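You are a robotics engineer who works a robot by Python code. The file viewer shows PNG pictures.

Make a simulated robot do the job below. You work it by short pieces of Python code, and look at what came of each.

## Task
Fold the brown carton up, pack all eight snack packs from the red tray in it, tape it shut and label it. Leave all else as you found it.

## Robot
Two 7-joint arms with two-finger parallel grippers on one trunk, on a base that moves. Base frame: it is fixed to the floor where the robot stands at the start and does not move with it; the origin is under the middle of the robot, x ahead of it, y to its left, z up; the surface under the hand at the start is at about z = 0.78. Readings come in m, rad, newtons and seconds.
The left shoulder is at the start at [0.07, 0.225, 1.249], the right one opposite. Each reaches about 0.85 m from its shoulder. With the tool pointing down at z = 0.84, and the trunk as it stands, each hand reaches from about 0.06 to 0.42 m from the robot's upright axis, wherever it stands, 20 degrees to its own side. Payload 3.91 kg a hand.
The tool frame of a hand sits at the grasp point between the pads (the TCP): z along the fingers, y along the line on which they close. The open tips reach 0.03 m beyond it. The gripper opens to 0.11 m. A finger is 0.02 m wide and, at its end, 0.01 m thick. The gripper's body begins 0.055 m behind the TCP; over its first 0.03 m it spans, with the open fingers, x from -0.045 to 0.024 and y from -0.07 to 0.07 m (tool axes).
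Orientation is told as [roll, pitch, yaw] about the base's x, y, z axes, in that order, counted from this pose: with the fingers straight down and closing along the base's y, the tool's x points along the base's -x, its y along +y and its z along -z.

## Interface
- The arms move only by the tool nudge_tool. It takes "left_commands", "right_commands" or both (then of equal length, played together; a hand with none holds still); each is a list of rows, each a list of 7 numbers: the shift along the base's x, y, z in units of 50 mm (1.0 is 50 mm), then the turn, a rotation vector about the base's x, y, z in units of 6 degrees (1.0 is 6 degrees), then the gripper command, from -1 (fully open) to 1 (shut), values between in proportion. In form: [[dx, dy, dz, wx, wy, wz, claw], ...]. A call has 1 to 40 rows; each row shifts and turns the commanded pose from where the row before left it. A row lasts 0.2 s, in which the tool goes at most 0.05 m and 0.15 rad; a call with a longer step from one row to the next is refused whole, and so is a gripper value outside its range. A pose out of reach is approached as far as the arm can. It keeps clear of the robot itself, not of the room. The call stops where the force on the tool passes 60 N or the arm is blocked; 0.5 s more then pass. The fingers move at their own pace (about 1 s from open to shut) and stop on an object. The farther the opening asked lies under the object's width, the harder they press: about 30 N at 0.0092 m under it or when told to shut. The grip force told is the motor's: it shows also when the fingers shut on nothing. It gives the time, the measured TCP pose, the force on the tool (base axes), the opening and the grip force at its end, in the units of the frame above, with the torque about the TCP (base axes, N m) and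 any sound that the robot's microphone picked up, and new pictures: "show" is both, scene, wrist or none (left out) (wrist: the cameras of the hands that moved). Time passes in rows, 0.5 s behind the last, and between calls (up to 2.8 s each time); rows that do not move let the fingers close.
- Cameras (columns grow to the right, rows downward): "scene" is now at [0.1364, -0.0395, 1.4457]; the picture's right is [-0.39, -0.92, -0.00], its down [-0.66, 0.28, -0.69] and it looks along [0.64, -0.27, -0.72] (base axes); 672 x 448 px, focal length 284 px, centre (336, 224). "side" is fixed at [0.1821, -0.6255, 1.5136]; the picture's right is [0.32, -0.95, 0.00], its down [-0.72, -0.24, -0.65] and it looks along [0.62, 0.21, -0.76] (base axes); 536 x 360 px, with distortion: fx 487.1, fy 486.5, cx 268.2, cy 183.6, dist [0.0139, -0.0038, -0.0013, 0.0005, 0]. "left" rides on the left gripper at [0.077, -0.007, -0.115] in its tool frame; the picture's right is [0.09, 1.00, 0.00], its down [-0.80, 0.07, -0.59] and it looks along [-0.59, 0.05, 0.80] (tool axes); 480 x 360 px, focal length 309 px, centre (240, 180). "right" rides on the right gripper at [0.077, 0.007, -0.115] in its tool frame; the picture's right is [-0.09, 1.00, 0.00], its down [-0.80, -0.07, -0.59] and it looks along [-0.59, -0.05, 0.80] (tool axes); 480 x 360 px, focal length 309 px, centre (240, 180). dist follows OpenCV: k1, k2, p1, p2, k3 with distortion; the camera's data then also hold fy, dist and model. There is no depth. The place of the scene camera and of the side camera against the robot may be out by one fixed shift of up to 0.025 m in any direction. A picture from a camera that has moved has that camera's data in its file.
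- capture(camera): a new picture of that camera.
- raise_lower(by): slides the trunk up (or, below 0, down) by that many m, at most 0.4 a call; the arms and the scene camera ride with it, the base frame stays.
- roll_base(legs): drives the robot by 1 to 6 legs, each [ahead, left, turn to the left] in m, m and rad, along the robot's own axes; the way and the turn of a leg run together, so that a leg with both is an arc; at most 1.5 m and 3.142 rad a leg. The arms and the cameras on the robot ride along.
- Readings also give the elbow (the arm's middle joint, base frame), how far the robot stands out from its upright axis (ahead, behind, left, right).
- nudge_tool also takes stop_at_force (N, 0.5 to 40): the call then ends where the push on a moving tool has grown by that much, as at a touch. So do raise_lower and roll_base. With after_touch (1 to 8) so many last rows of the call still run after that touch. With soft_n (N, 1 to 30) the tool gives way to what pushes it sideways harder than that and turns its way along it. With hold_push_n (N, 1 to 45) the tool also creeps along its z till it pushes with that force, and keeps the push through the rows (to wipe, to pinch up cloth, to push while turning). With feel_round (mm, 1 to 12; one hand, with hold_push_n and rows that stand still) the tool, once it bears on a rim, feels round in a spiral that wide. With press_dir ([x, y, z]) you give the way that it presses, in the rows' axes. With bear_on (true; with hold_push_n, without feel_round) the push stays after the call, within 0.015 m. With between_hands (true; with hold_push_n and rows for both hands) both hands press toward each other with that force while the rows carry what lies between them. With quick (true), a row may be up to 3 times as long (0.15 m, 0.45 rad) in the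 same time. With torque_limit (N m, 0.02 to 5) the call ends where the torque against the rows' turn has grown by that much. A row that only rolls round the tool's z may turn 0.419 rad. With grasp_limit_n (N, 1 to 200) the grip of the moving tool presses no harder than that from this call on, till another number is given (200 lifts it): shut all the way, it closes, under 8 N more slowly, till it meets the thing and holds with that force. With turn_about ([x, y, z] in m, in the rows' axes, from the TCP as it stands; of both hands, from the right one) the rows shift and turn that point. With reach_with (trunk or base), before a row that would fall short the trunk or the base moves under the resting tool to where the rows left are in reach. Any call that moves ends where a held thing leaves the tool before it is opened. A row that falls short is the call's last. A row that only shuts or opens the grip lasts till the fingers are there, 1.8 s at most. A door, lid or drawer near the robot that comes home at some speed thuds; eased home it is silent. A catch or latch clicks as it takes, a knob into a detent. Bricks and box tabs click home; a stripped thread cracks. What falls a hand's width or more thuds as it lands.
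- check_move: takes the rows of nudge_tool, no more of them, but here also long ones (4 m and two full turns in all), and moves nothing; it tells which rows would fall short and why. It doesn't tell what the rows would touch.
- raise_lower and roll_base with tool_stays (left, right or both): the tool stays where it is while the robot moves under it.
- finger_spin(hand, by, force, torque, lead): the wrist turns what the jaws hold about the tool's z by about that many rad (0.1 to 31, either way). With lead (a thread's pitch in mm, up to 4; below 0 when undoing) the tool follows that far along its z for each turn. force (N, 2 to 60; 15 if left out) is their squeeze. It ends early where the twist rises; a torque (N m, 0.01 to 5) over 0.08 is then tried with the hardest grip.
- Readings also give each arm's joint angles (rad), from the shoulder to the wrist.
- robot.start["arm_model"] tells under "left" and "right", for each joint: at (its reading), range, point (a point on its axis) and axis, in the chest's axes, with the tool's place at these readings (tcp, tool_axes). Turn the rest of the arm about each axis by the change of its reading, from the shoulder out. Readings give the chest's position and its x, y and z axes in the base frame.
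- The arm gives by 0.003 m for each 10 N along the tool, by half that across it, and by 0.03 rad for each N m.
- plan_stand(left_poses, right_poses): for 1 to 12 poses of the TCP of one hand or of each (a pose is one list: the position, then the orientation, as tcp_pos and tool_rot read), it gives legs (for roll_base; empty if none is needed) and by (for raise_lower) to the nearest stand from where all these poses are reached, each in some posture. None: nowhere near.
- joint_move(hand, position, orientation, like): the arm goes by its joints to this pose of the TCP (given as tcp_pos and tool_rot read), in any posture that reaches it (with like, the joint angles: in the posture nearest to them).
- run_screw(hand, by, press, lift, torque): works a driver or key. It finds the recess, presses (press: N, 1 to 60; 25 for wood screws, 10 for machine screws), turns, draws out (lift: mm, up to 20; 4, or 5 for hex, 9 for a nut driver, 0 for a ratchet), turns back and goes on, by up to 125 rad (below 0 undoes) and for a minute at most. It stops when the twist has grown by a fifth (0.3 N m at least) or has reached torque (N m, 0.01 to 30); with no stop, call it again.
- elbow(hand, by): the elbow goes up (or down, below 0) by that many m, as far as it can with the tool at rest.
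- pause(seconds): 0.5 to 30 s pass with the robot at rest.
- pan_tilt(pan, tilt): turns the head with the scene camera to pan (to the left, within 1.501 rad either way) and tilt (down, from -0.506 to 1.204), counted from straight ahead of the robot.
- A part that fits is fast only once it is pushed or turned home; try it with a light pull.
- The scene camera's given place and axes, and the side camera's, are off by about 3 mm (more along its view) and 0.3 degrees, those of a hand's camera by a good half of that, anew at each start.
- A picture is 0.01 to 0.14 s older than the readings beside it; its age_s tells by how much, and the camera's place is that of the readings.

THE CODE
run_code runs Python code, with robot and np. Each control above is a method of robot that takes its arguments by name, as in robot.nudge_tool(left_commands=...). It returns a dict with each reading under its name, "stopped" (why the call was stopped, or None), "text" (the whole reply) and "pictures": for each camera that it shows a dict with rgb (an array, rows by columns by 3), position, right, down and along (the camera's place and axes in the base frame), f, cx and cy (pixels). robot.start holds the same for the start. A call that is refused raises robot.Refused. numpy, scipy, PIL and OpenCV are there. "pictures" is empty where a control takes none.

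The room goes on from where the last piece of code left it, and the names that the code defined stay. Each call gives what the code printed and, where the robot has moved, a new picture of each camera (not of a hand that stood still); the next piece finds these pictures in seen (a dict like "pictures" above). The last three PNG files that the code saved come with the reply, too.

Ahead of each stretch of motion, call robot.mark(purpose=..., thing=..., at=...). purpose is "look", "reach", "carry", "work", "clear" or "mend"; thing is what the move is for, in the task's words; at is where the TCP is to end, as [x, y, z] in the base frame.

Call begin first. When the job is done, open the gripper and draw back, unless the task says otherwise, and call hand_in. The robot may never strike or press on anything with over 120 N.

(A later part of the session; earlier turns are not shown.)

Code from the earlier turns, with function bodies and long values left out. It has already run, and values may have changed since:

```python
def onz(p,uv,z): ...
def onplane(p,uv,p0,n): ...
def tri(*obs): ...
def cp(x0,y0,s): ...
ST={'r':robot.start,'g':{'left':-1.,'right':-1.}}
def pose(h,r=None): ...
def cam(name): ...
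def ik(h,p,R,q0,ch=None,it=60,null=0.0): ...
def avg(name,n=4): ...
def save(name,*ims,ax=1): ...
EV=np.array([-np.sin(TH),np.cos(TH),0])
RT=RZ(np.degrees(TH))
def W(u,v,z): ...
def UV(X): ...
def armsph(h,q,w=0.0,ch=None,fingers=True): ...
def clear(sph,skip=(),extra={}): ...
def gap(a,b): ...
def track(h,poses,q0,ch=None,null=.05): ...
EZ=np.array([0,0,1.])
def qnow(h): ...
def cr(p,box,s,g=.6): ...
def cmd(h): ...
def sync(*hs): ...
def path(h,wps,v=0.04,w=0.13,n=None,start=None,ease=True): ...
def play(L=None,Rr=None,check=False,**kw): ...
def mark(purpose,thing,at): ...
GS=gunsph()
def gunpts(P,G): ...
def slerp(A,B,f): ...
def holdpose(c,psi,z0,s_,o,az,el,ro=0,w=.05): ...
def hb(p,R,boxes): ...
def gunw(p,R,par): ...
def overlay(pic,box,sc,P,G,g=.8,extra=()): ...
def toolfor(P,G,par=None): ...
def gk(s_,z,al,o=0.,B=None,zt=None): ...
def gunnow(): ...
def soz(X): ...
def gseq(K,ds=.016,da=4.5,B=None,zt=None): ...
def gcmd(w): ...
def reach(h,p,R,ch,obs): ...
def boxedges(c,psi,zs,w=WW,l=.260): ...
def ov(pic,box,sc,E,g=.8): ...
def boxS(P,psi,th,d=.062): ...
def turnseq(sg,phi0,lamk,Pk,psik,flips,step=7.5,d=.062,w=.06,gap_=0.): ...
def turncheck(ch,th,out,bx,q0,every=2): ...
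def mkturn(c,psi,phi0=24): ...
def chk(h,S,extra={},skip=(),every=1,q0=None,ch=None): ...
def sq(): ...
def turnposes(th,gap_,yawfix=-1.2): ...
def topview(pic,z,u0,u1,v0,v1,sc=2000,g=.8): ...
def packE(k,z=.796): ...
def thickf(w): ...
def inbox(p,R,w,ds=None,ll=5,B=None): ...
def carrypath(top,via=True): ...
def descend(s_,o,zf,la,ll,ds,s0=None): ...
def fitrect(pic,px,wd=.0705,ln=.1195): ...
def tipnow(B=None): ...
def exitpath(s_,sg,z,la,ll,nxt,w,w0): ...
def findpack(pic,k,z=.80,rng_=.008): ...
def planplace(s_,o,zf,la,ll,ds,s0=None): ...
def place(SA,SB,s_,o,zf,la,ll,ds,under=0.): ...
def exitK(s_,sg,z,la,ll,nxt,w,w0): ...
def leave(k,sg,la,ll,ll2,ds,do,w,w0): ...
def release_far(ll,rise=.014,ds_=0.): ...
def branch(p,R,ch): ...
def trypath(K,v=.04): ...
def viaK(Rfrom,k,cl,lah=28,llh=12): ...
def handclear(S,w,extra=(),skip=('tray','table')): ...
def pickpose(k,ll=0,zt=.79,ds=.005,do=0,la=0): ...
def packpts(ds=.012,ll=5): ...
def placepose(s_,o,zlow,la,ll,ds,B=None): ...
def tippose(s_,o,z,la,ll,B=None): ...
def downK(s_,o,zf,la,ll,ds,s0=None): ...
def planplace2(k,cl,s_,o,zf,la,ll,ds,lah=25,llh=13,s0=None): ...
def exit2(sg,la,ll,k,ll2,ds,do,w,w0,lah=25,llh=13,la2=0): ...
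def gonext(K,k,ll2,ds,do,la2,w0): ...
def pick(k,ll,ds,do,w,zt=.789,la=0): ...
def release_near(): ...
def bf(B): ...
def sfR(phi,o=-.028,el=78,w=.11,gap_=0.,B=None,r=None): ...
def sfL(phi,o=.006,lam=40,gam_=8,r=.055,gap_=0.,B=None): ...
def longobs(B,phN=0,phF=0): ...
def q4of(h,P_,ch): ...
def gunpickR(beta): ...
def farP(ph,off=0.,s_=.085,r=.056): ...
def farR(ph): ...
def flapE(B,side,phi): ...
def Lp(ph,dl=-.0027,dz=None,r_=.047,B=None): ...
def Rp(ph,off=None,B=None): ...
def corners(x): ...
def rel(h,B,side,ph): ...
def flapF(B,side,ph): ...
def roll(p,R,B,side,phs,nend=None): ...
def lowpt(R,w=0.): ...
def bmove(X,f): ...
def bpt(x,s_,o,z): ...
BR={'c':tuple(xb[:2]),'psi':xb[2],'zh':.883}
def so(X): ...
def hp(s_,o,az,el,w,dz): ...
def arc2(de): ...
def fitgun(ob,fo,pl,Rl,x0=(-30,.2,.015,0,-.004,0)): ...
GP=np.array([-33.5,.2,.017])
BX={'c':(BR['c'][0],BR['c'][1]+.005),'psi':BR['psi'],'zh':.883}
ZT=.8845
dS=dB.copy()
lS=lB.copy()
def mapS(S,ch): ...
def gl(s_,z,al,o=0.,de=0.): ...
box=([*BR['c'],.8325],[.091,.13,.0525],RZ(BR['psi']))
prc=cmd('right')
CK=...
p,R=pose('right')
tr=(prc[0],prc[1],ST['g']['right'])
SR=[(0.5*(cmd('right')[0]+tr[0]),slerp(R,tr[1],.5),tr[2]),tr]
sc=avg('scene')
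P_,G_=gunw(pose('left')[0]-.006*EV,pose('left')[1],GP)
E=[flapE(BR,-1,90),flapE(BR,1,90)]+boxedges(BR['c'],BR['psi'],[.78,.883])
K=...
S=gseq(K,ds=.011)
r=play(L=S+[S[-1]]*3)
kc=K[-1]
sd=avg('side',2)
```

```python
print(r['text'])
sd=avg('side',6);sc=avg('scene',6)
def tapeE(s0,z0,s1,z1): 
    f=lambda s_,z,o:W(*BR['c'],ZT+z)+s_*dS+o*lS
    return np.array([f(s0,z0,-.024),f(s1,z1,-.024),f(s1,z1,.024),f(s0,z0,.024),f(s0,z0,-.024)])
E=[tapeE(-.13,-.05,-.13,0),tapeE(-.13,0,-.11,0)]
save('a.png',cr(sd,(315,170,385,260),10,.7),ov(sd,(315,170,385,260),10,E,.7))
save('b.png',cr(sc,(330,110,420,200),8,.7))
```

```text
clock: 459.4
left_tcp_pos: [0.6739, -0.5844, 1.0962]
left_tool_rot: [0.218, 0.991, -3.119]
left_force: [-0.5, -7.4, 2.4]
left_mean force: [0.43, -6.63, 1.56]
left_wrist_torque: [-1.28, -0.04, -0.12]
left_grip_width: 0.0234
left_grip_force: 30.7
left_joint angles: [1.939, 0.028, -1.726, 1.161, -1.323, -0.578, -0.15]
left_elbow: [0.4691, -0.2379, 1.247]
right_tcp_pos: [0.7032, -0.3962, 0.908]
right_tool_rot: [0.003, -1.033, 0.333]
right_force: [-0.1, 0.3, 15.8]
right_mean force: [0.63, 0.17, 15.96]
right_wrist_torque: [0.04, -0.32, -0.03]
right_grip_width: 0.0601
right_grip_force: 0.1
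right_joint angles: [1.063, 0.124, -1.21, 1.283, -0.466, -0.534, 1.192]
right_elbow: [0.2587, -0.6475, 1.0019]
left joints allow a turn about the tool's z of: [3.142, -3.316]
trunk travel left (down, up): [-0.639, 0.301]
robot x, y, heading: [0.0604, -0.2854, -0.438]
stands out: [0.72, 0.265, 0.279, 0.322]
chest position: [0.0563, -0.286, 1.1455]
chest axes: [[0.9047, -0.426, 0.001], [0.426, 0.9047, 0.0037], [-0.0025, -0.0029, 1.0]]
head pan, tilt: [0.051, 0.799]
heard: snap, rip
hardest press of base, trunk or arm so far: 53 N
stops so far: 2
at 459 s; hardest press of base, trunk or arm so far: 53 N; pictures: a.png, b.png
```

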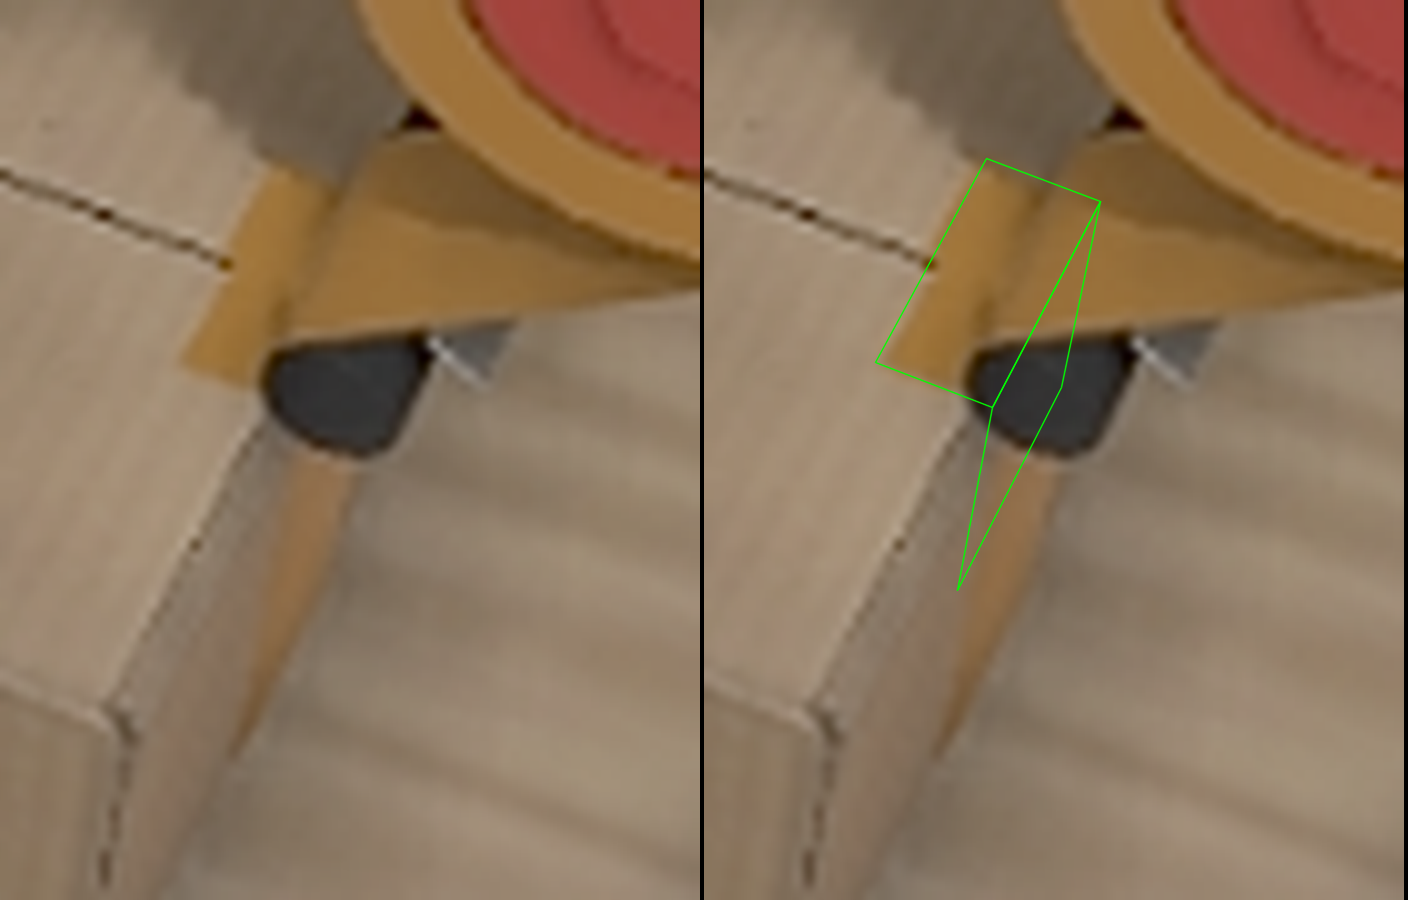

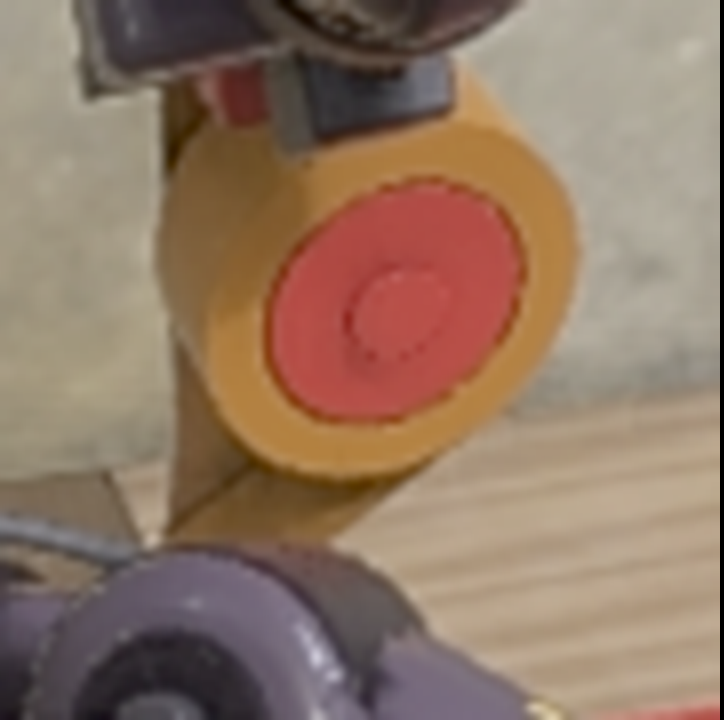

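```python
K=[kc,(-.118,.008,86,0),(-.119,.0095,86,0),(-.113,.008,86,0),(-.104,.006,85.5,0),(-.092,.0055,85,0)]
S=gseq(K,ds=.013)
mark('work','tape on the carton',S[-1][0])
r=play(L=S+[S[-1]]*3);gunnow();kc=K[-1]
sd=avg('side',4)
E=[tapeE(-.13,-.06,-.13,0)]+[tapeE(-.13+.02*i,0,-.11+.02*i,0) for i in range(3)]
save('a.png',cr(sd,(295,150,385,260),8,.7),ov(sd,(295,150,385,260),8,E,.7))
```

```text
t 461.1 stopped None | base [0.0604, -0.2854, -0.438] chest z 1.1457
  left uvz [ 0.769 -0.429  1.099] z [ 0.84 -0.06 -0.54] F [ 0.8 -6.8  4.6] T [-1.39 -0.28 -0.07] w 0.0249 gf 30.1 q [ 1.99  0.1  -1.78  1.27 -1.3  -0.53 -0.08]
  right uvz [ 0.763 -0.262  0.909] z [ 0.75  0.43 -0.51] F [ 0.1 -0.3 15.6] T [ 0.1  -0.33  0.03] w 0.0601 gf 0.0 q [ 1.06  0.12 -1.21  1.28 -0.47 -0.53  1.19]
  dev left [-0.1 -1.2  6.6] mm 3.4 deg
roller s,o,z -0.1052 0.0025 0.0118 alpha 81.6 contact force s,o,z [-6.8  0.6  9. ]
at 461 s; hardest press of base, trunk or arm so far: 53 N; pictures: scene, left, side, a.png
```

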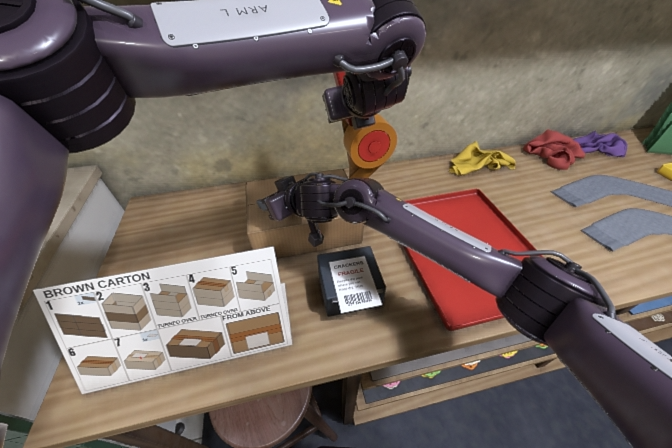

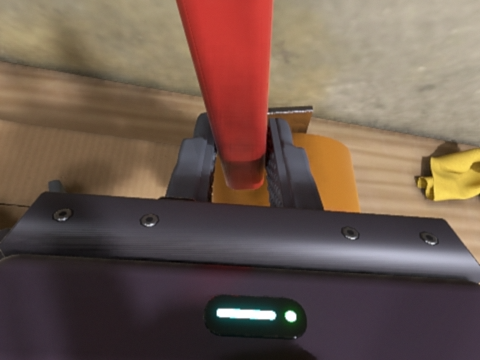

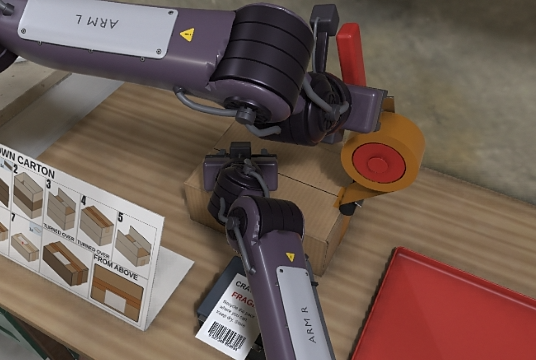

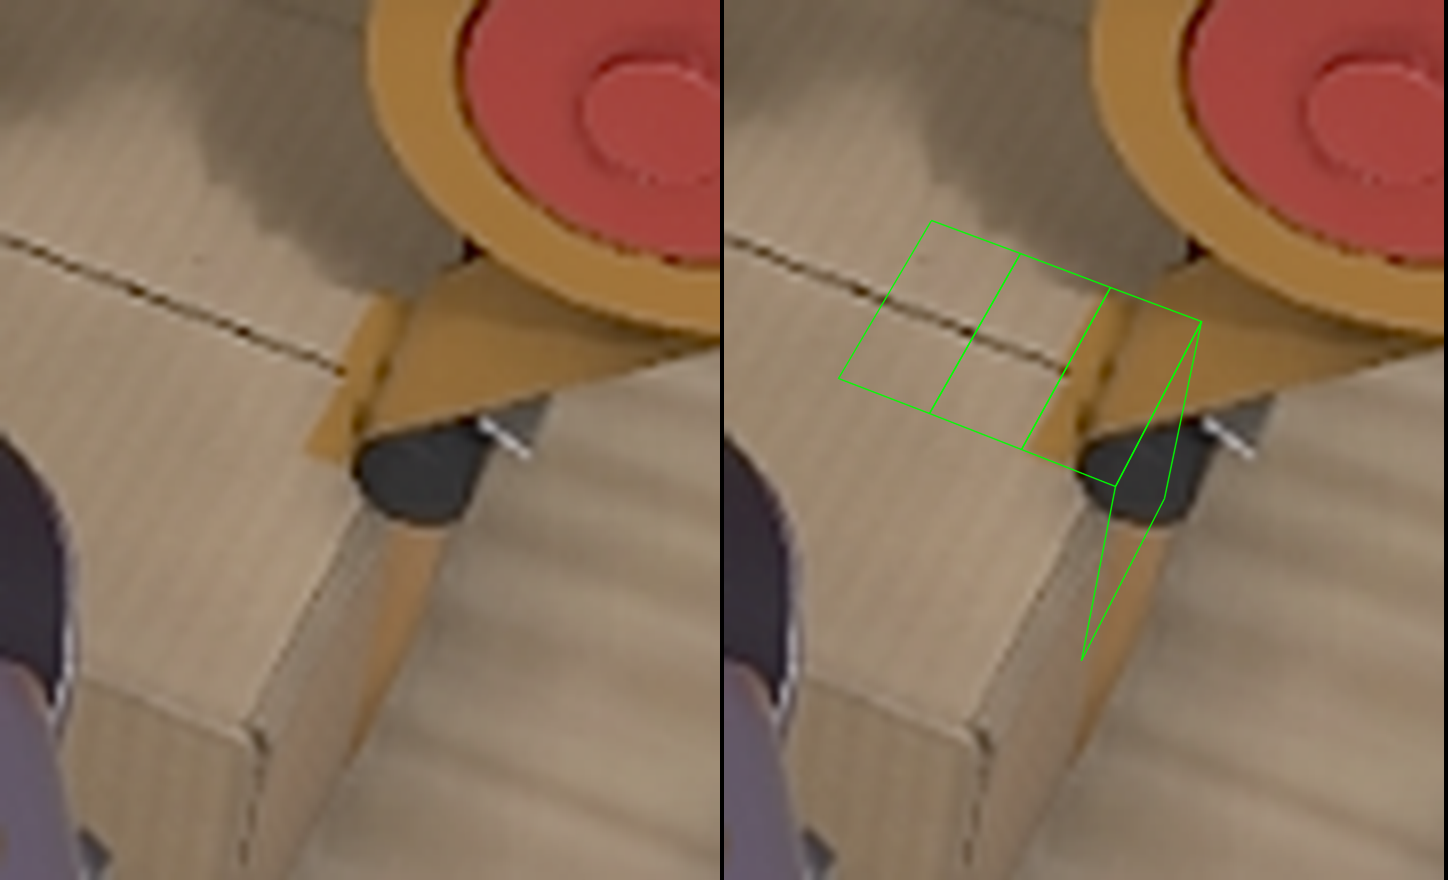

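```python
sd=avg('side',6);sc=avg('scene',6)
save('a.png',cr(sd,(325,110,435,230),8,.7),cr(sc,(335,105,410,185),10,.7))
```

```text
at 461 s; hardest press of base, trunk or arm so far: 53 N; pictures: a.png
```

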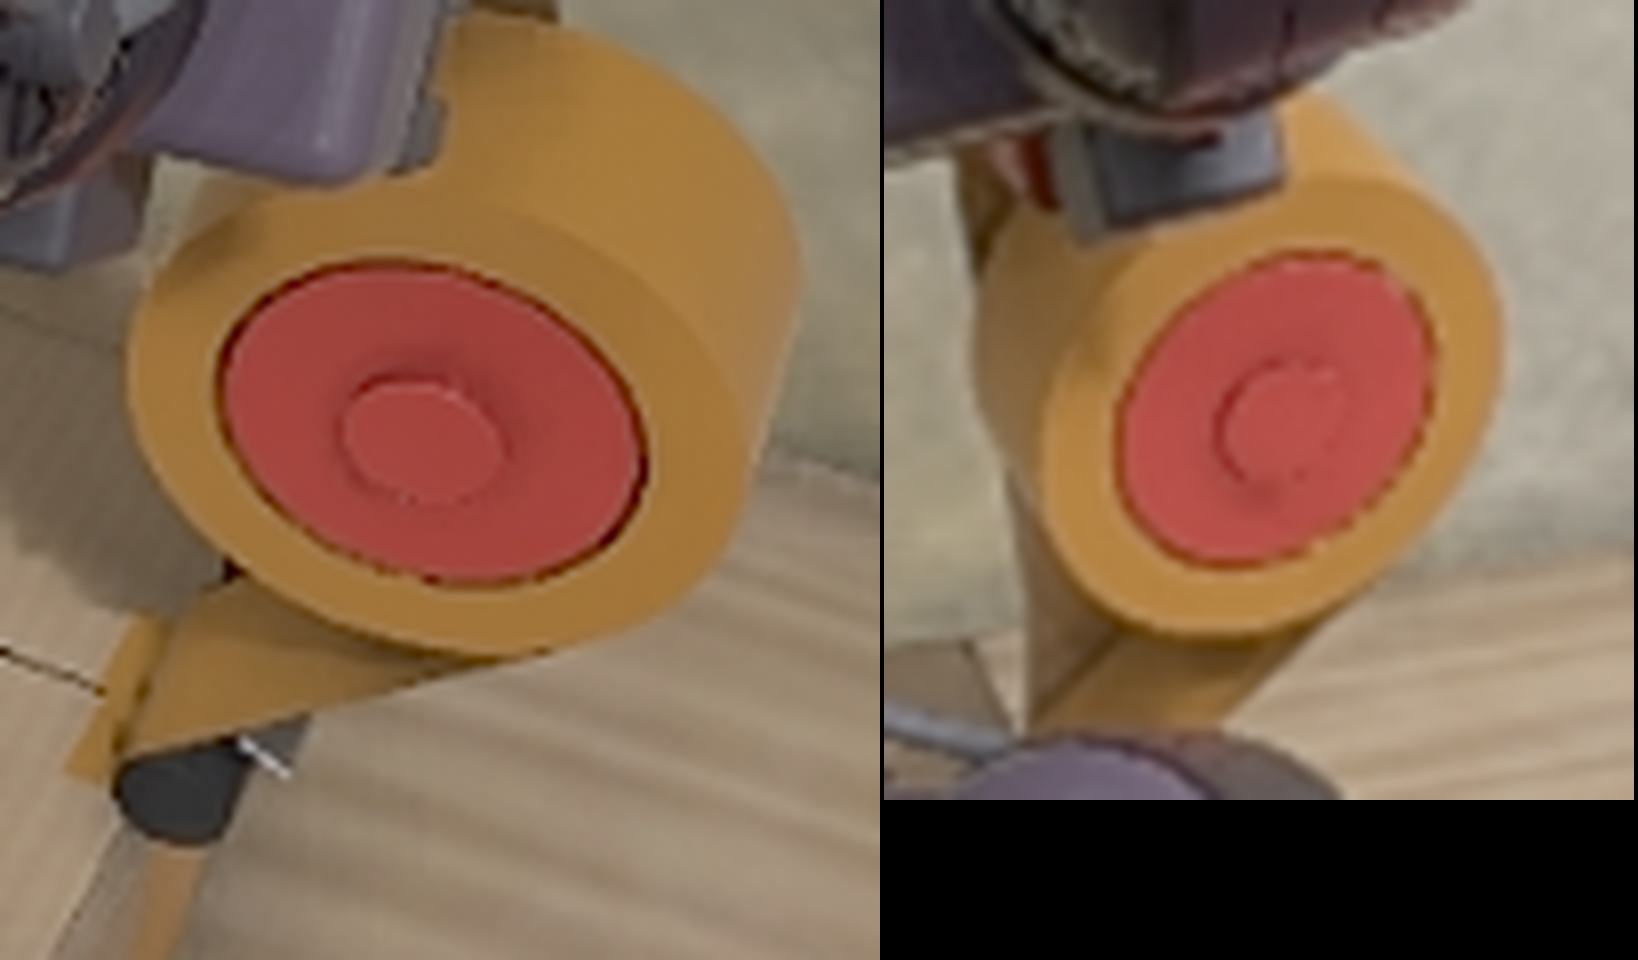

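```python
a=cp(335,105,10);b=cp(325,110,8)
hub,e=tri((sc,a(1287-884,425)),(sd,b(424,441)));print('hub',soz(hub),e)
for o in(-.022,-.026,-.03):
    rol=onplane(sd,b(171,800),gk(0,0,0,o)[0],lS);d=hub-rol
    print('roller end',soz(rol),'alpha',np.degrees(np.arctan2(d[2],d@dS)-np.arctan2(.0595,.1045)),np.hypot(d[2],d@dS))
P_,G_=gunw(*pose('left'),GP);print('model hub',soz(P_+G_@[.1045,.0595,.031]),'roller',soz(P_+G_@[0,0,.026]))
print('tape front',soz(onz(sd,b(66,772),ZT)),soz(onz(sd,b(140,614),ZT)),soz(onz(sd,b(103,693),ZT)))
print(GS.round(3).tolist())
```

```text
hub [-0.165 -0.025  0.123] [0.0008, 0.0008]
roller end [-0.134 -0.022  0.002] alpha 74.96710802462877 0.12562131937023452
roller end [-0.135 -0.026  0.007] alpha 75.17286130875641 0.12041379042577594
roller end [-0.135 -0.03   0.012] alpha 75.3972122191168 0.11520795468078412
model hub [-0.149 -0.03   0.123] roller [-0.105 -0.024  0.011]
tape front [-0.112 -0.024  0.   ] [-0.11   0.022  0.   ] [-0.111 -0.001  0.   ]
[[0.0, 0.0, -0.013, 0.013], [0.012, 0.018, -0.013, 0.011], [0.03, 0.04, -0.013, 0.011], [0.045, 0.07, -0.013, 0.011], [0.03, 0.008, -0.021, 0.008], [0.144, 0.059, -0.014, 0.016], [0.136, 0.082, -0.014, 0.016], [0.117, 0.096, -0.014, 0.016], [0.092, 0.096, -0.014, 0.016], [0.073, 0.082, -0.014, 0.016], [0.066, 0.059, -0.014, 0.016], [0.073, 0.036, -0.014, 0.016], [0.092, 0.022, -0.014, 0.016], [0.117, 0.022, -0.014, 0.016], [0.136, 0.036, -0.014, 0.016], [0.0, 0.0, 0.013, 0.013], [0.012, 0.018, 0.013, 0.011], [0.03, 0.04, 0.013, 0.011], [0.045, 0.07, 0.013, 0.011], [0.03, 0.008, 0.005, 0.008], [0.144, 0.059, 0.014, 0.016], [0.136, 0.082, 0.014, 0.016], [0.117, 0.096, 0.014, 0.016], [0.092, 0.096, 0.014, 0.016], [0.073, 0.082, 0.014, 0.016], [0.066, 0.059, 0.014, 0.016], [0.073, 0.036, 0.014, 0.016],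 [0.092, 0.022, 0.014, 0.016], [0.117, 0.022, 0.014, 0.016], [0.136, 0.036, 0.014, 0.016], [0.175, 0.035, 0.0, 0.019], [0.195, 0.035, 0.0, 0.019], [0.215, 0.035, 0.0, 0.019], [0.235, 0.035, 0.0, 0.019], [0.255, 0.035, 0.0, 0.019], [0.275, 0.035, 0.0, 0.019]]
at 461 s; hardest press of base, trunk or arm so far: 53 N; pictures: none, as the robot has not moved
```

```python
K=[kc,(-.108,.008,84,0),(-.122,.012,83,0),(-.124,.014,83,0),(-.117,.013,83,0),(-.112,.010,83,0)]
S=gseq(K,ds=.010)
mark('mend','tape gun: roller over the edge of the flaps',S[-1][0])
r=play(L=S+[S[-1]]*3);gunnow();kc=K[-1]
sd=avg('side',4)
save('a.png',cr(sd,(295,150,385,260),8,.7),ov(sd,(295,150,385,260),8,E,.7))
```

```text
t 463.2 stopped None | base [0.0604, -0.2854, -0.438] chest z 1.1462
  left uvz [ 0.768 -0.439  1.102] z [ 0.84 -0.04 -0.54] F [-0.3 -1.3  6.3] T [ 0.02  0.04 -0.04] w 0.022 gf 29.6 q [ 1.99  0.05 -1.78  1.21 -1.31 -0.52 -0.11]
  right uvz [ 0.762 -0.261  0.909] z [ 0.74  0.43 -0.51] F [ 0.1 -0.1 15.1] T [ 0.11 -0.33 -0.01] w 0.0601 gf 0.0 q [ 1.06  0.13 -1.21  1.28 -0.47 -0.53  1.19]
  dev left [-0.9  2.   5.2] mm 0.5 deg
roller s,o,z -0.1106 0.0009 0.0154 alpha 82.8 contact force s,o,z [-1.3 -0.3 10.7]
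at 463 s; hardest press of base, trunk or arm so far: 53 N; pictures: scene, left, side, a.png
```

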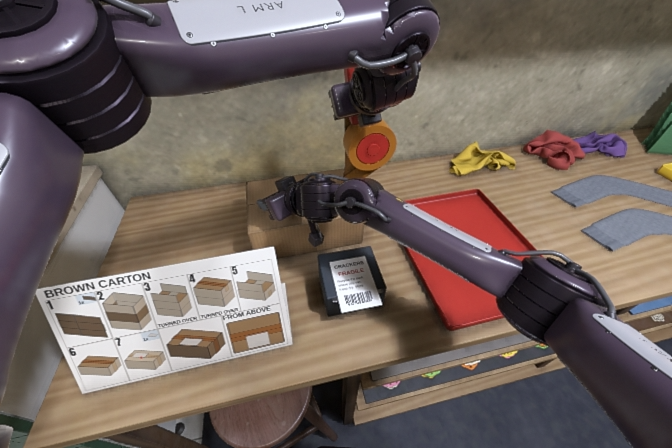

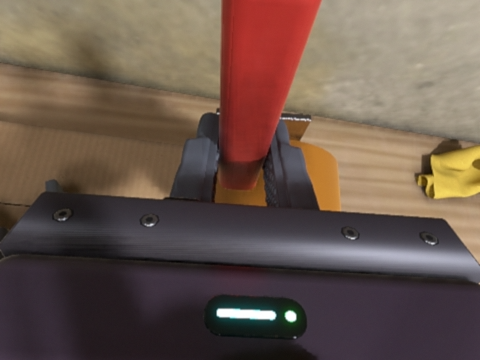

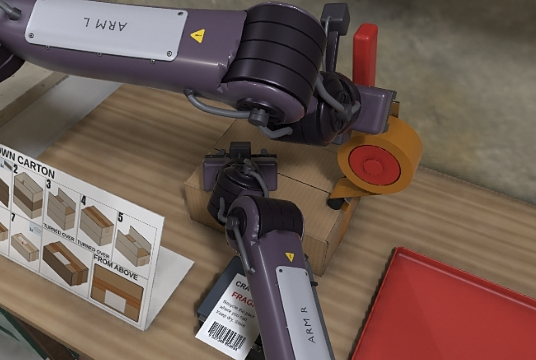

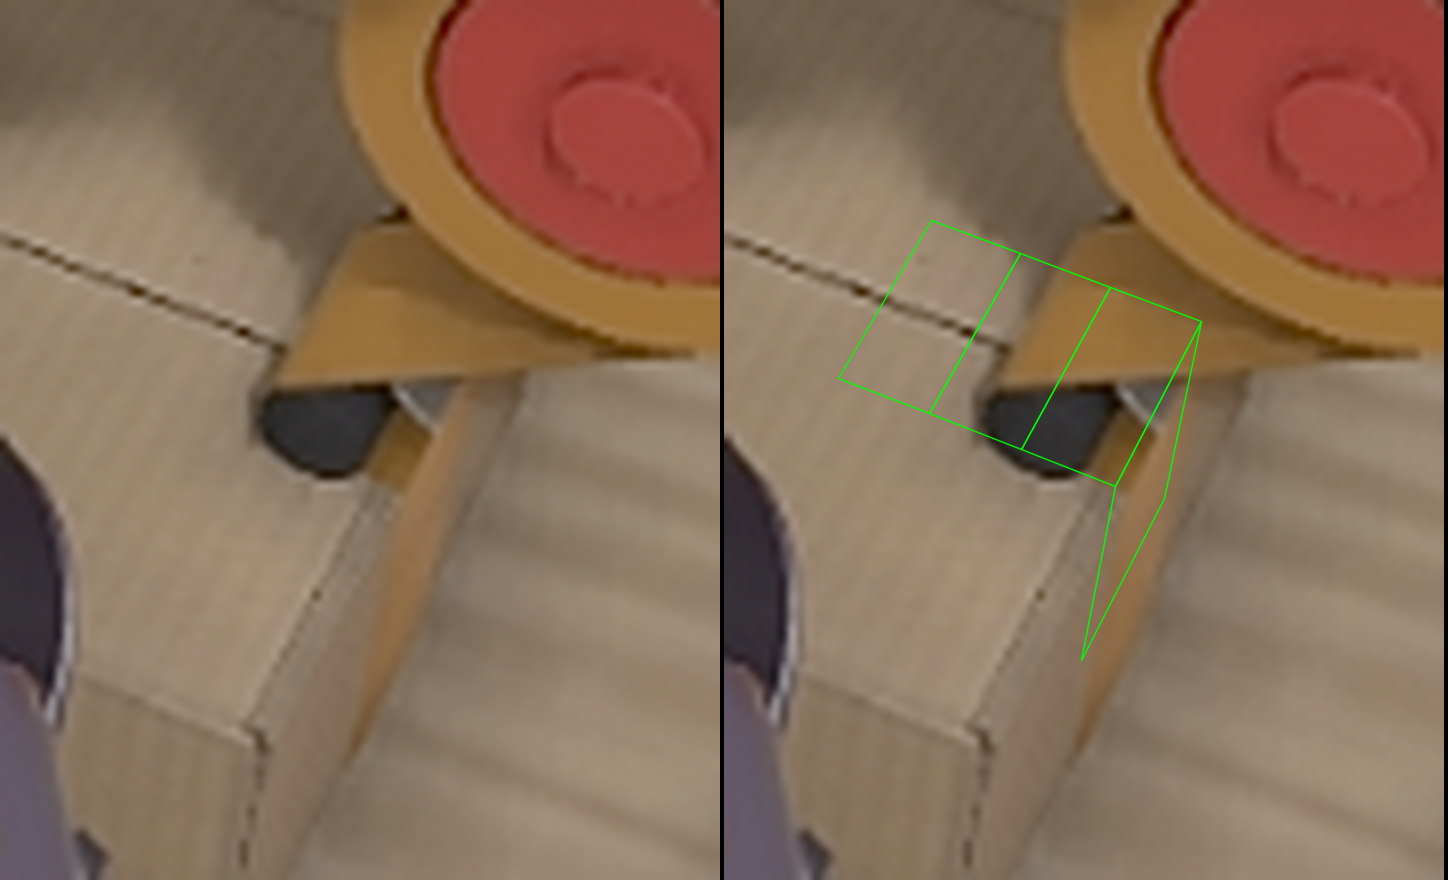

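```python
K=[kc,(-.105,.010,83,0),(-.078,.010,83,0),(-.070,.010,83,0)]
S=gseq(K,ds=.010)
spR=armsph('right',qnow('right'),.06);P_,G_=gunw(*S[-1][:2],GP);print('gap',gap(gunpts(P_,G_),spR))
mark('work','tape on the carton',S[-1][0])
r=play(L=S+[S[-1]]*2);gunnow();kc=K[-1]
sd=avg('side',4)
E=[tapeE(-.13,-.06,-.13,0)]+[tapeE(-.13+.02*i,0,-.11+.02*i,0) for i in range(4)]
save('a.png',cr(sd,(280,140,385,260),8,.7),ov(sd,(280,140,385,260),8,E,.7))
```

```text
gap 0.03551550416716924
t 464.7 stopped None | base [0.0604, -0.2854, -0.438] chest z 1.1462
  left uvz [ 0.766 -0.397  1.103] z [ 0.84 -0.05 -0.54] F [ 0.3 -1.1  6. ] T [-0.08  0.05 -0.01] w 0.022 gf 30.0 q [ 2.05  0.19 -1.84  1.4  -1.29 -0.48 -0.05]
  right uvz [ 0.762 -0.261  0.909] z [ 0.74  0.43 -0.51] F [ 0.2 -0.  15.4] T [ 0.14 -0.3  -0.02] w 0.0601 gf 0.1 q [ 1.06  0.13 -1.21  1.28 -0.47 -0.53  1.19]
   heard : rip
  dev left [-2.   2.2  6. ] mm 0.5 deg
roller s,o,z -0.0691 -0.0007 0.0161 alpha 82.6 contact force s,o,z [-1.1  0.3 10.4]
at 465 s; hardest press of base, trunk or arm so far: 53 N; pictures: scene, left, side, a.png
```

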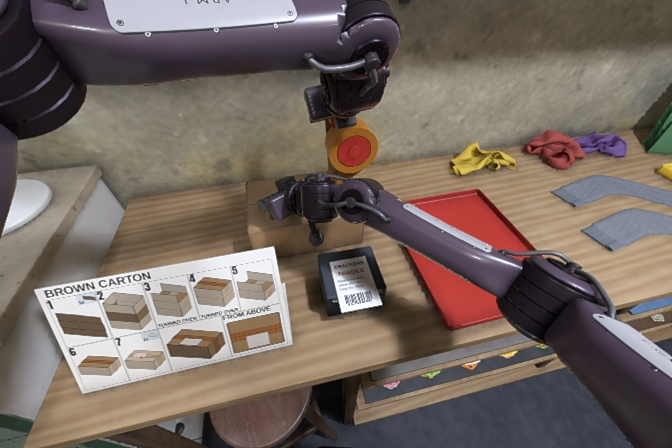

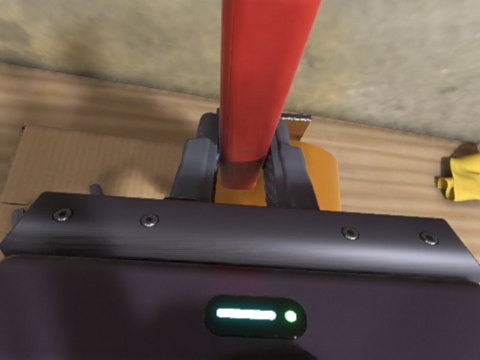

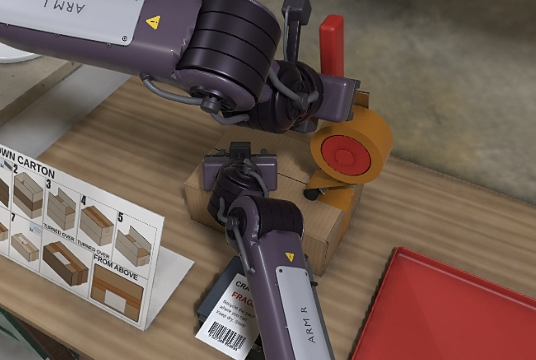

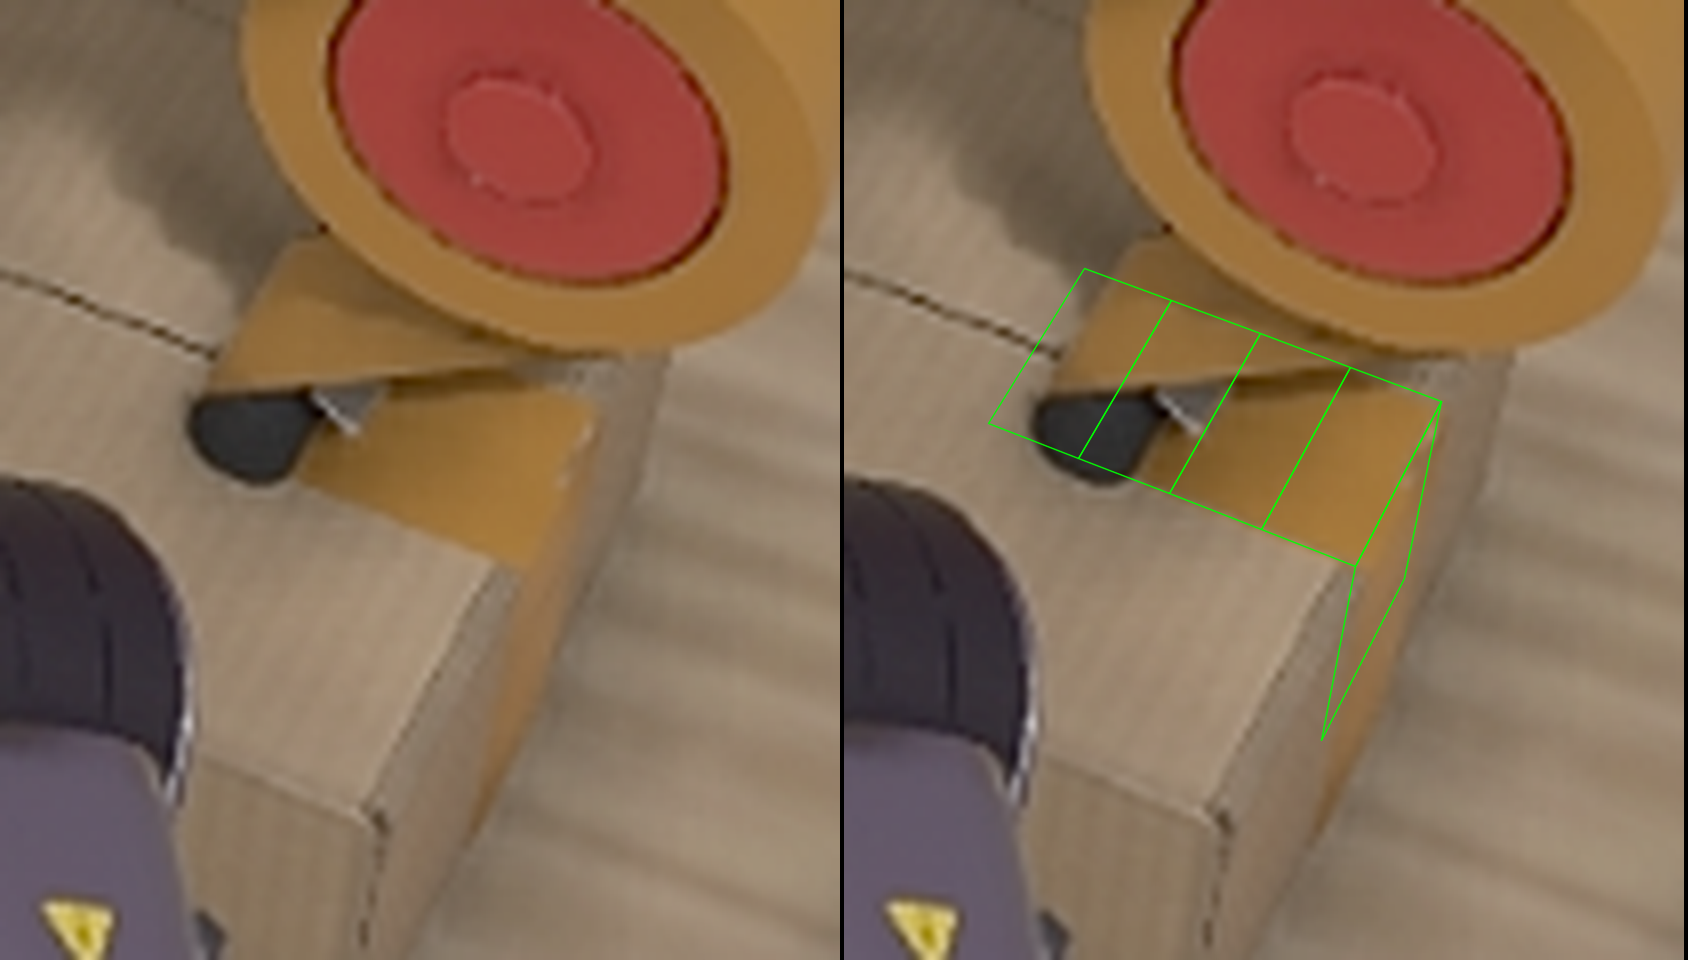

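```python
K1=[kc,(-.062,.010,82.5,.001),(0,.010,76,.001),(.06,.010,60,.001),(.112,.010,45,.001),(.118,.010,44,.001)]
K2=[K1[-1],(.135,.010,43,.001),(.147,.004,42,.001),(.141,-.010,42,.001),(.137,-.02,42,.001),(.137,-.052,42,.001),(.138,-.052,58,.001)]
SG=gseq(K1)+gseq(K2,ds=.01)
TG=track('left',[x_[:2] for x_ in SG],qnow('left'))
LS=[armsph('left',q,.022) for q,e in TG];GSs=[gunpts(*gunw(x_[0],x_[1],GP)) for x_ in SG]
print('left clear',min(clear(sp,('gun','gun2','handle')) for sp in LS),min(clear(g,('gun','gun2','handle')) for g in GSs),max(e for q,e in TG))
print([q.round(2) for q,e in TG[::5]])
for s_,o,az,el in((.036,-.058,32,33),(.036,-.060,32,37),(.05,-.060,30,35),(.05,-.062,22,33),(.06,-.062,28,33),(.02,-.06,35,36)):
    p,R=holdpose(BR['c'],BR['psi'],.8845,s_,o,az,el,0,0.)
    q,e,_=ik('right',p,R,qnow('right'));sp=armsph('right',q,0.)
    print(s_,o,az,el,q.round(2),round(e,4),clear(sp),hb(p,R,{'box':box}),round(min(gap(sp,l_) for l_ in LS),3),round(min(gap(sp,g) for g in GSs),3))
play(L=SG,check=True);
```

```text
left clear (0.05, 'card') (0.039, 'table') 0.00022999870284618504
[array([ 2.06,  0.21, -1.84,  1.43, -1.29, -0.48, -0.04]), array([ 2.09,  0.7 , -1.84,  1.83, -1.14, -0.55, -0.07]), array([ 2.04,  1.35, -1.9 ,  2.08, -0.67, -0.46, -0.39]), array([ 1.99,  1.64, -1.94,  2.07, -0.46, -0.25, -0.55]), array([ 1.95,  1.66, -1.99,  2.06, -0.35, -0.24, -0.6 ]), array([ 1.88,  1.64, -2.07,  2.04, -0.2 , -0.25, -0.66])]
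0.036 -0.058 32 33 [ 1.01  0.33 -1.16  1.58 -0.61 -0.55  1.26] 0.0002 (0.02, 'disp') (0.034, 'box') 0.077 0.019
0.036 -0.06 32 37 [ 1.03  0.29 -1.12  1.55 -0.73 -0.58  1.31] 0.0 (0.03, 'card') (0.039, 'box') 0.063 0.02
0.05 -0.06 30 35 [ 1.01  0.28 -1.15  1.56 -0.65 -0.63  1.3 ] 0.0002 (0.016, 'card') (0.037, 'box') 0.07 0.02
0.05 -0.062 22 33 [ 0.98  0.27 -1.19  1.62 -0.52 -0.79  1.33] 0.0001 (0.006, 'card') (0.038, 'box') 0.083 0.024
0.06 -0.062 28 33 [ 0.99  0.27 -1.19  1.59 -0.56 -0.68  1.29] 0.0002 (0.005, 'card') (0.035, 'box') 0.079 0.023
0.02 -0.06 35 36 [ 1.03  0.35 -1.12  1.55 -0.73 -0.48  1.27] 0.0003 (0.028, 'disp') (0.038, 'box') 0.067 0.02
every row is in reach
at 465 s; hardest press of base, trunk or arm so far: 53 N; pictures: scene, side
```

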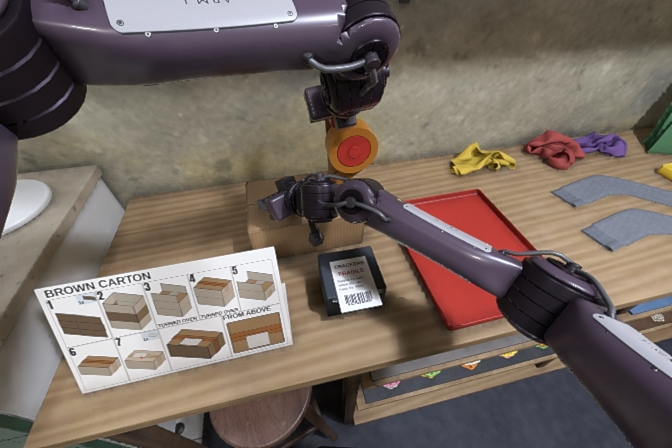

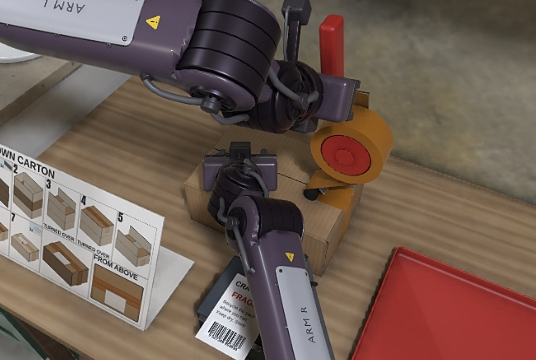

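```python
pr,Rr_=cmd('right');pm,Rm=pose('right')
ph2,Rh2=holdpose(BR['c'],BR['psi'],.8845,.032,-.060,33,37,0,0.)
SR=path('right',[(pm+.008*EZ-.004*lS,slerp(Rr_,Rh2,.2),.055),(ph2+.010*EZ+.008*lS,Rh2,0.),(ph2,Rh2,0.),(ph2-.0095*EZ,Rh2,0.)],v=.016)
S0=[(*cmd('left'),1.)]*(len(SR)-1);SL=S0+gseq(K1)
TR=track('right',[x_[:2] for x_ in SR],qnow('right'))
print(len(SR),[clear(armsph('right',q,.03))[0] for q,e in TR],[round(gap(armsph('right',q,.06),gunpts(*gunw(*pose('left'),GP))),3) for q,e in TR])
mark('work','tape on the carton',SL[-1][0])
r=play(SL+[SL[-1]]*2,SR);gunnow();kc=K1[-1]
sd=avg('side',4);sc=avg('scene',4)
E=[tapeE(-.13,-.06,-.13,0)]+[tapeE(-.13+.02*i,0,-.11+.02*i,0) for i in range(13)]
save('a.png',cr(sd,(170,90,385,260),4,.7),ov(sd,(170,90,385,260),4,E,.7))
save('b.png',cr(sc,(200,110,400,280),5,.7))
```

```text
8 [0.016, 0.028, 0.031, 0.033, 0.033, 0.039, 0.029, 0.022] [0.035, 0.04, 0.035, 0.032, 0.03, 0.028, 0.036, 0.038]
t 469.4 stopped None | base [0.0603, -0.2854, -0.438] chest z 1.1475
  left uvz [ 0.76  -0.079  1.059] z [ 0.85 -0.38 -0.37] F [-0.2 -0.6  1.1] T [-0.38  0.01  0.  ] w 0.022 gf 29.4 q [ 1.92  1.58 -1.87  2.07 -0.45 -0.29 -0.52]
  right uvz [ 0.704 -0.301  0.91 ] z [ 0.66  0.46 -0.59] F [ 0.3 -0.1 13. ] T [ 0.17 -0.17 -0.02] w 0.0 gf 23.3 q [ 1.01  0.31 -1.11  1.54 -0.72 -0.55  1.27]
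   heard : rip, rip, rip
  dev left [0.1 3.  2.2] mm 1.0 deg
  dev right [-2.9 -0.3  9.3] mm 0.6 deg
roller s,o,z 0.1182 0.0016 0.0144 alpha 43.0 contact force s,o,z [-0.6 -0.3  5.5]
at 469 s; hardest press of base, trunk or arm so far: 53 N; pictures: scene, right, left, side, a.png, b.png
```

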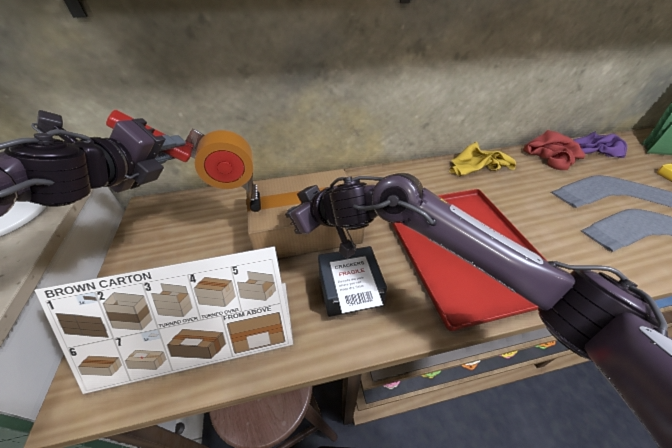

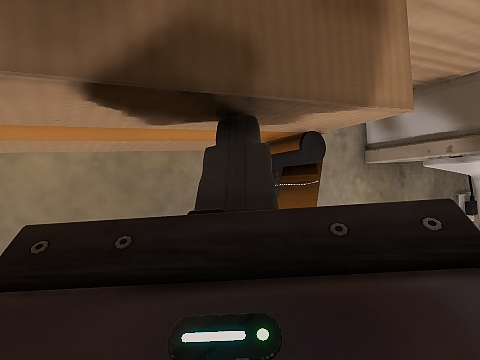

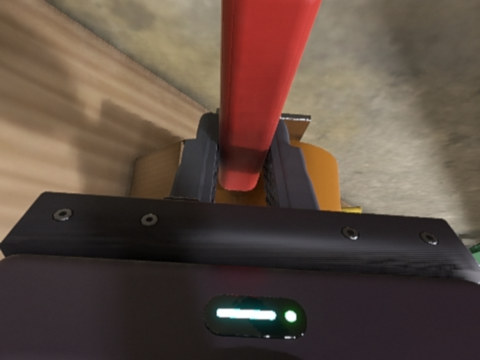

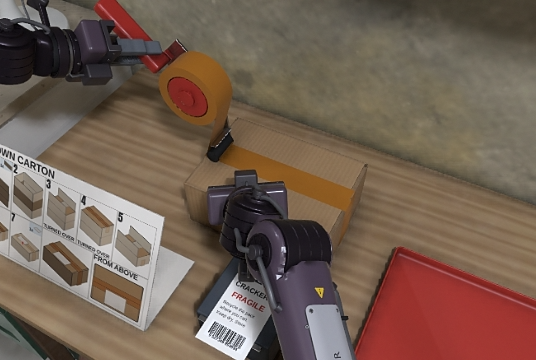

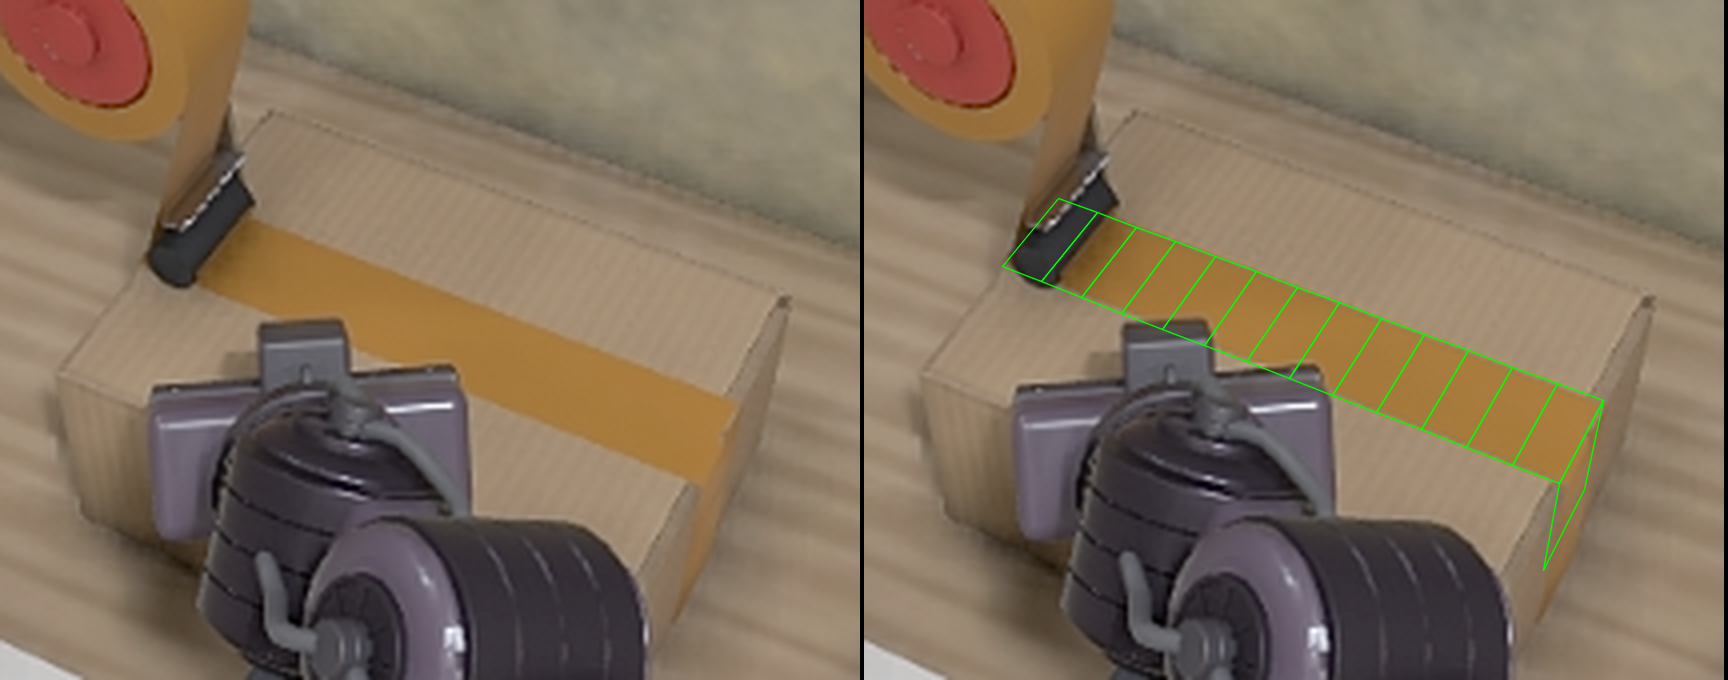

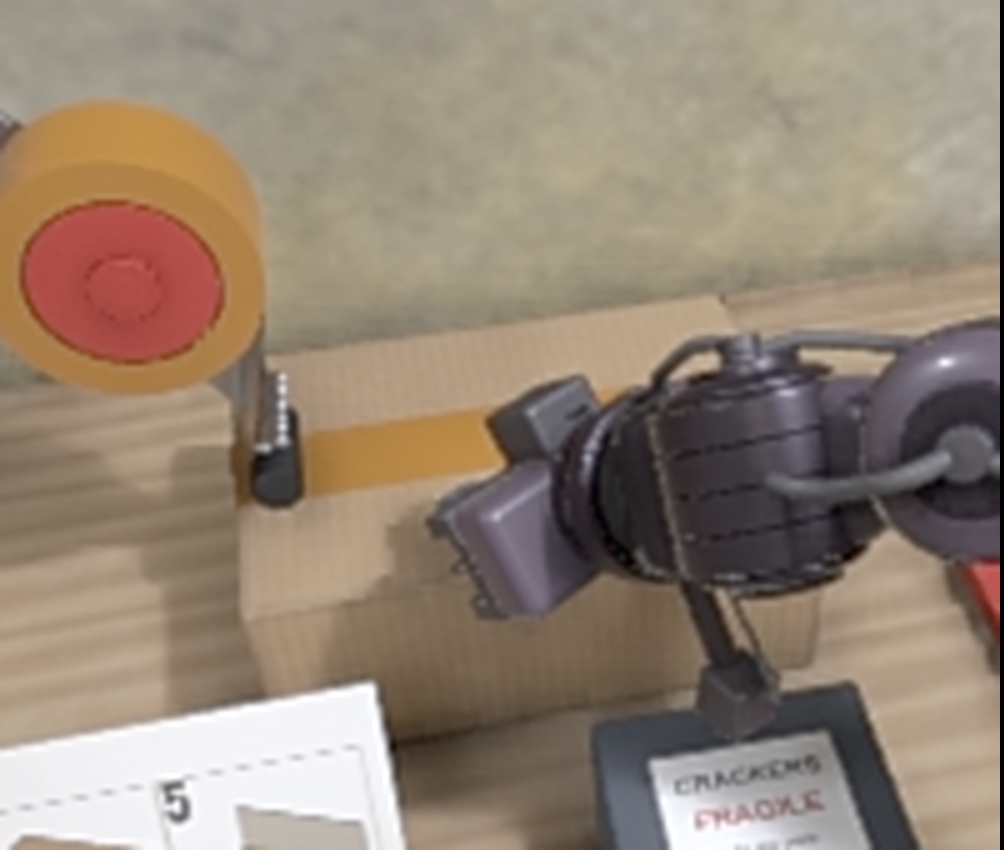

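```python
a=cp(200,110,5);b=cp(170,90,4)
X,e=tri((sc,a(277,484)),(sd,b(172,266)));print('roller end',soz(X),e)
X,e=tri((sc,a(121,288)),(sd,b(64,36)));print('hub',soz(X),e)
P_,G_=gunw(*pose('left'),GP);print('model hub',soz(P_+G_@[.1045,.0595,.031]),'roller',soz(P_+G_@[0,0,.026]))
print('near-left corner',soz(onz(sd,b(60,374),.883)),soz(onz(sc,a(243,617),.883)),'far-left',soz(onz(sd,b(270,112),.883)))
```

```text
roller end [ 0.109 -0.027  0.013] [0.0001, 0.0001]
hub [ 0.146 -0.028  0.124] [0.0001, 0.0001]
model hub [ 0.154 -0.03   0.129] roller [ 0.118 -0.024  0.014]
near-left corner [ 0.126 -0.09  -0.002] [ 0.129 -0.092 -0.002] far-left [ 0.129  0.091 -0.002]
at 469 s; hardest press of base, trunk or arm so far: 53 N; pictures: none, as the robot has not moved
```

```python
K2=[kc,(.136,.010,43,.002),(.146,.009,42,.002),(.153,.004,42,.002),(.152,-.004,42,.002),(.147,-.010,42,.002),(.1448,-.018,42,.002),(.1448,-.044,42,.002),(.1448,-.050,42,.002)]
S=gseq(K2,ds=.0095)
mark('work','tape on the carton',S[-1][0])
r=play(L=S+[S[-1]]*2);gunnow();kc=K2[-1]
sd=avg('side',4);sc=avg('scene',4)
save('a.png',cr(sd,(100,50,300,230),4.5,.7),cr(sc,(170,130,330,280),5,.7))
```

```text
t 472.3 stopped None | base [0.0604, -0.2854, -0.438] chest z 1.1472
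  left uvz [ 0.759 -0.046  0.994] z [ 0.85 -0.38 -0.37] F [-0.3  2.7 -4.2] T [0.79 0.05 0.13] w 0.022 gf 29.3 q [ 1.77  1.64 -1.96  2.03 -0.21 -0.24 -0.67]
  right uvz [ 0.705 -0.3    0.911] z [ 0.66  0.46 -0.59] F [ 0.3 -0.1 13.9] T [ 0.12 -0.17  0.01] w 0.0 gf 23.7 q [ 1.01  0.31 -1.11  1.54 -0.72 -0.55  1.27]
  dev left [-0.6  3.7  1.6] mm 1.0 deg
roller s,o,z 0.1511 0.0026 -0.0503 alpha 42.9 contact force s,o,z [ 2.7 -0.3  0.2]
at 472 s; hardest press of base, trunk or arm so far: 53 N; pictures: scene, left, side, a.png
```

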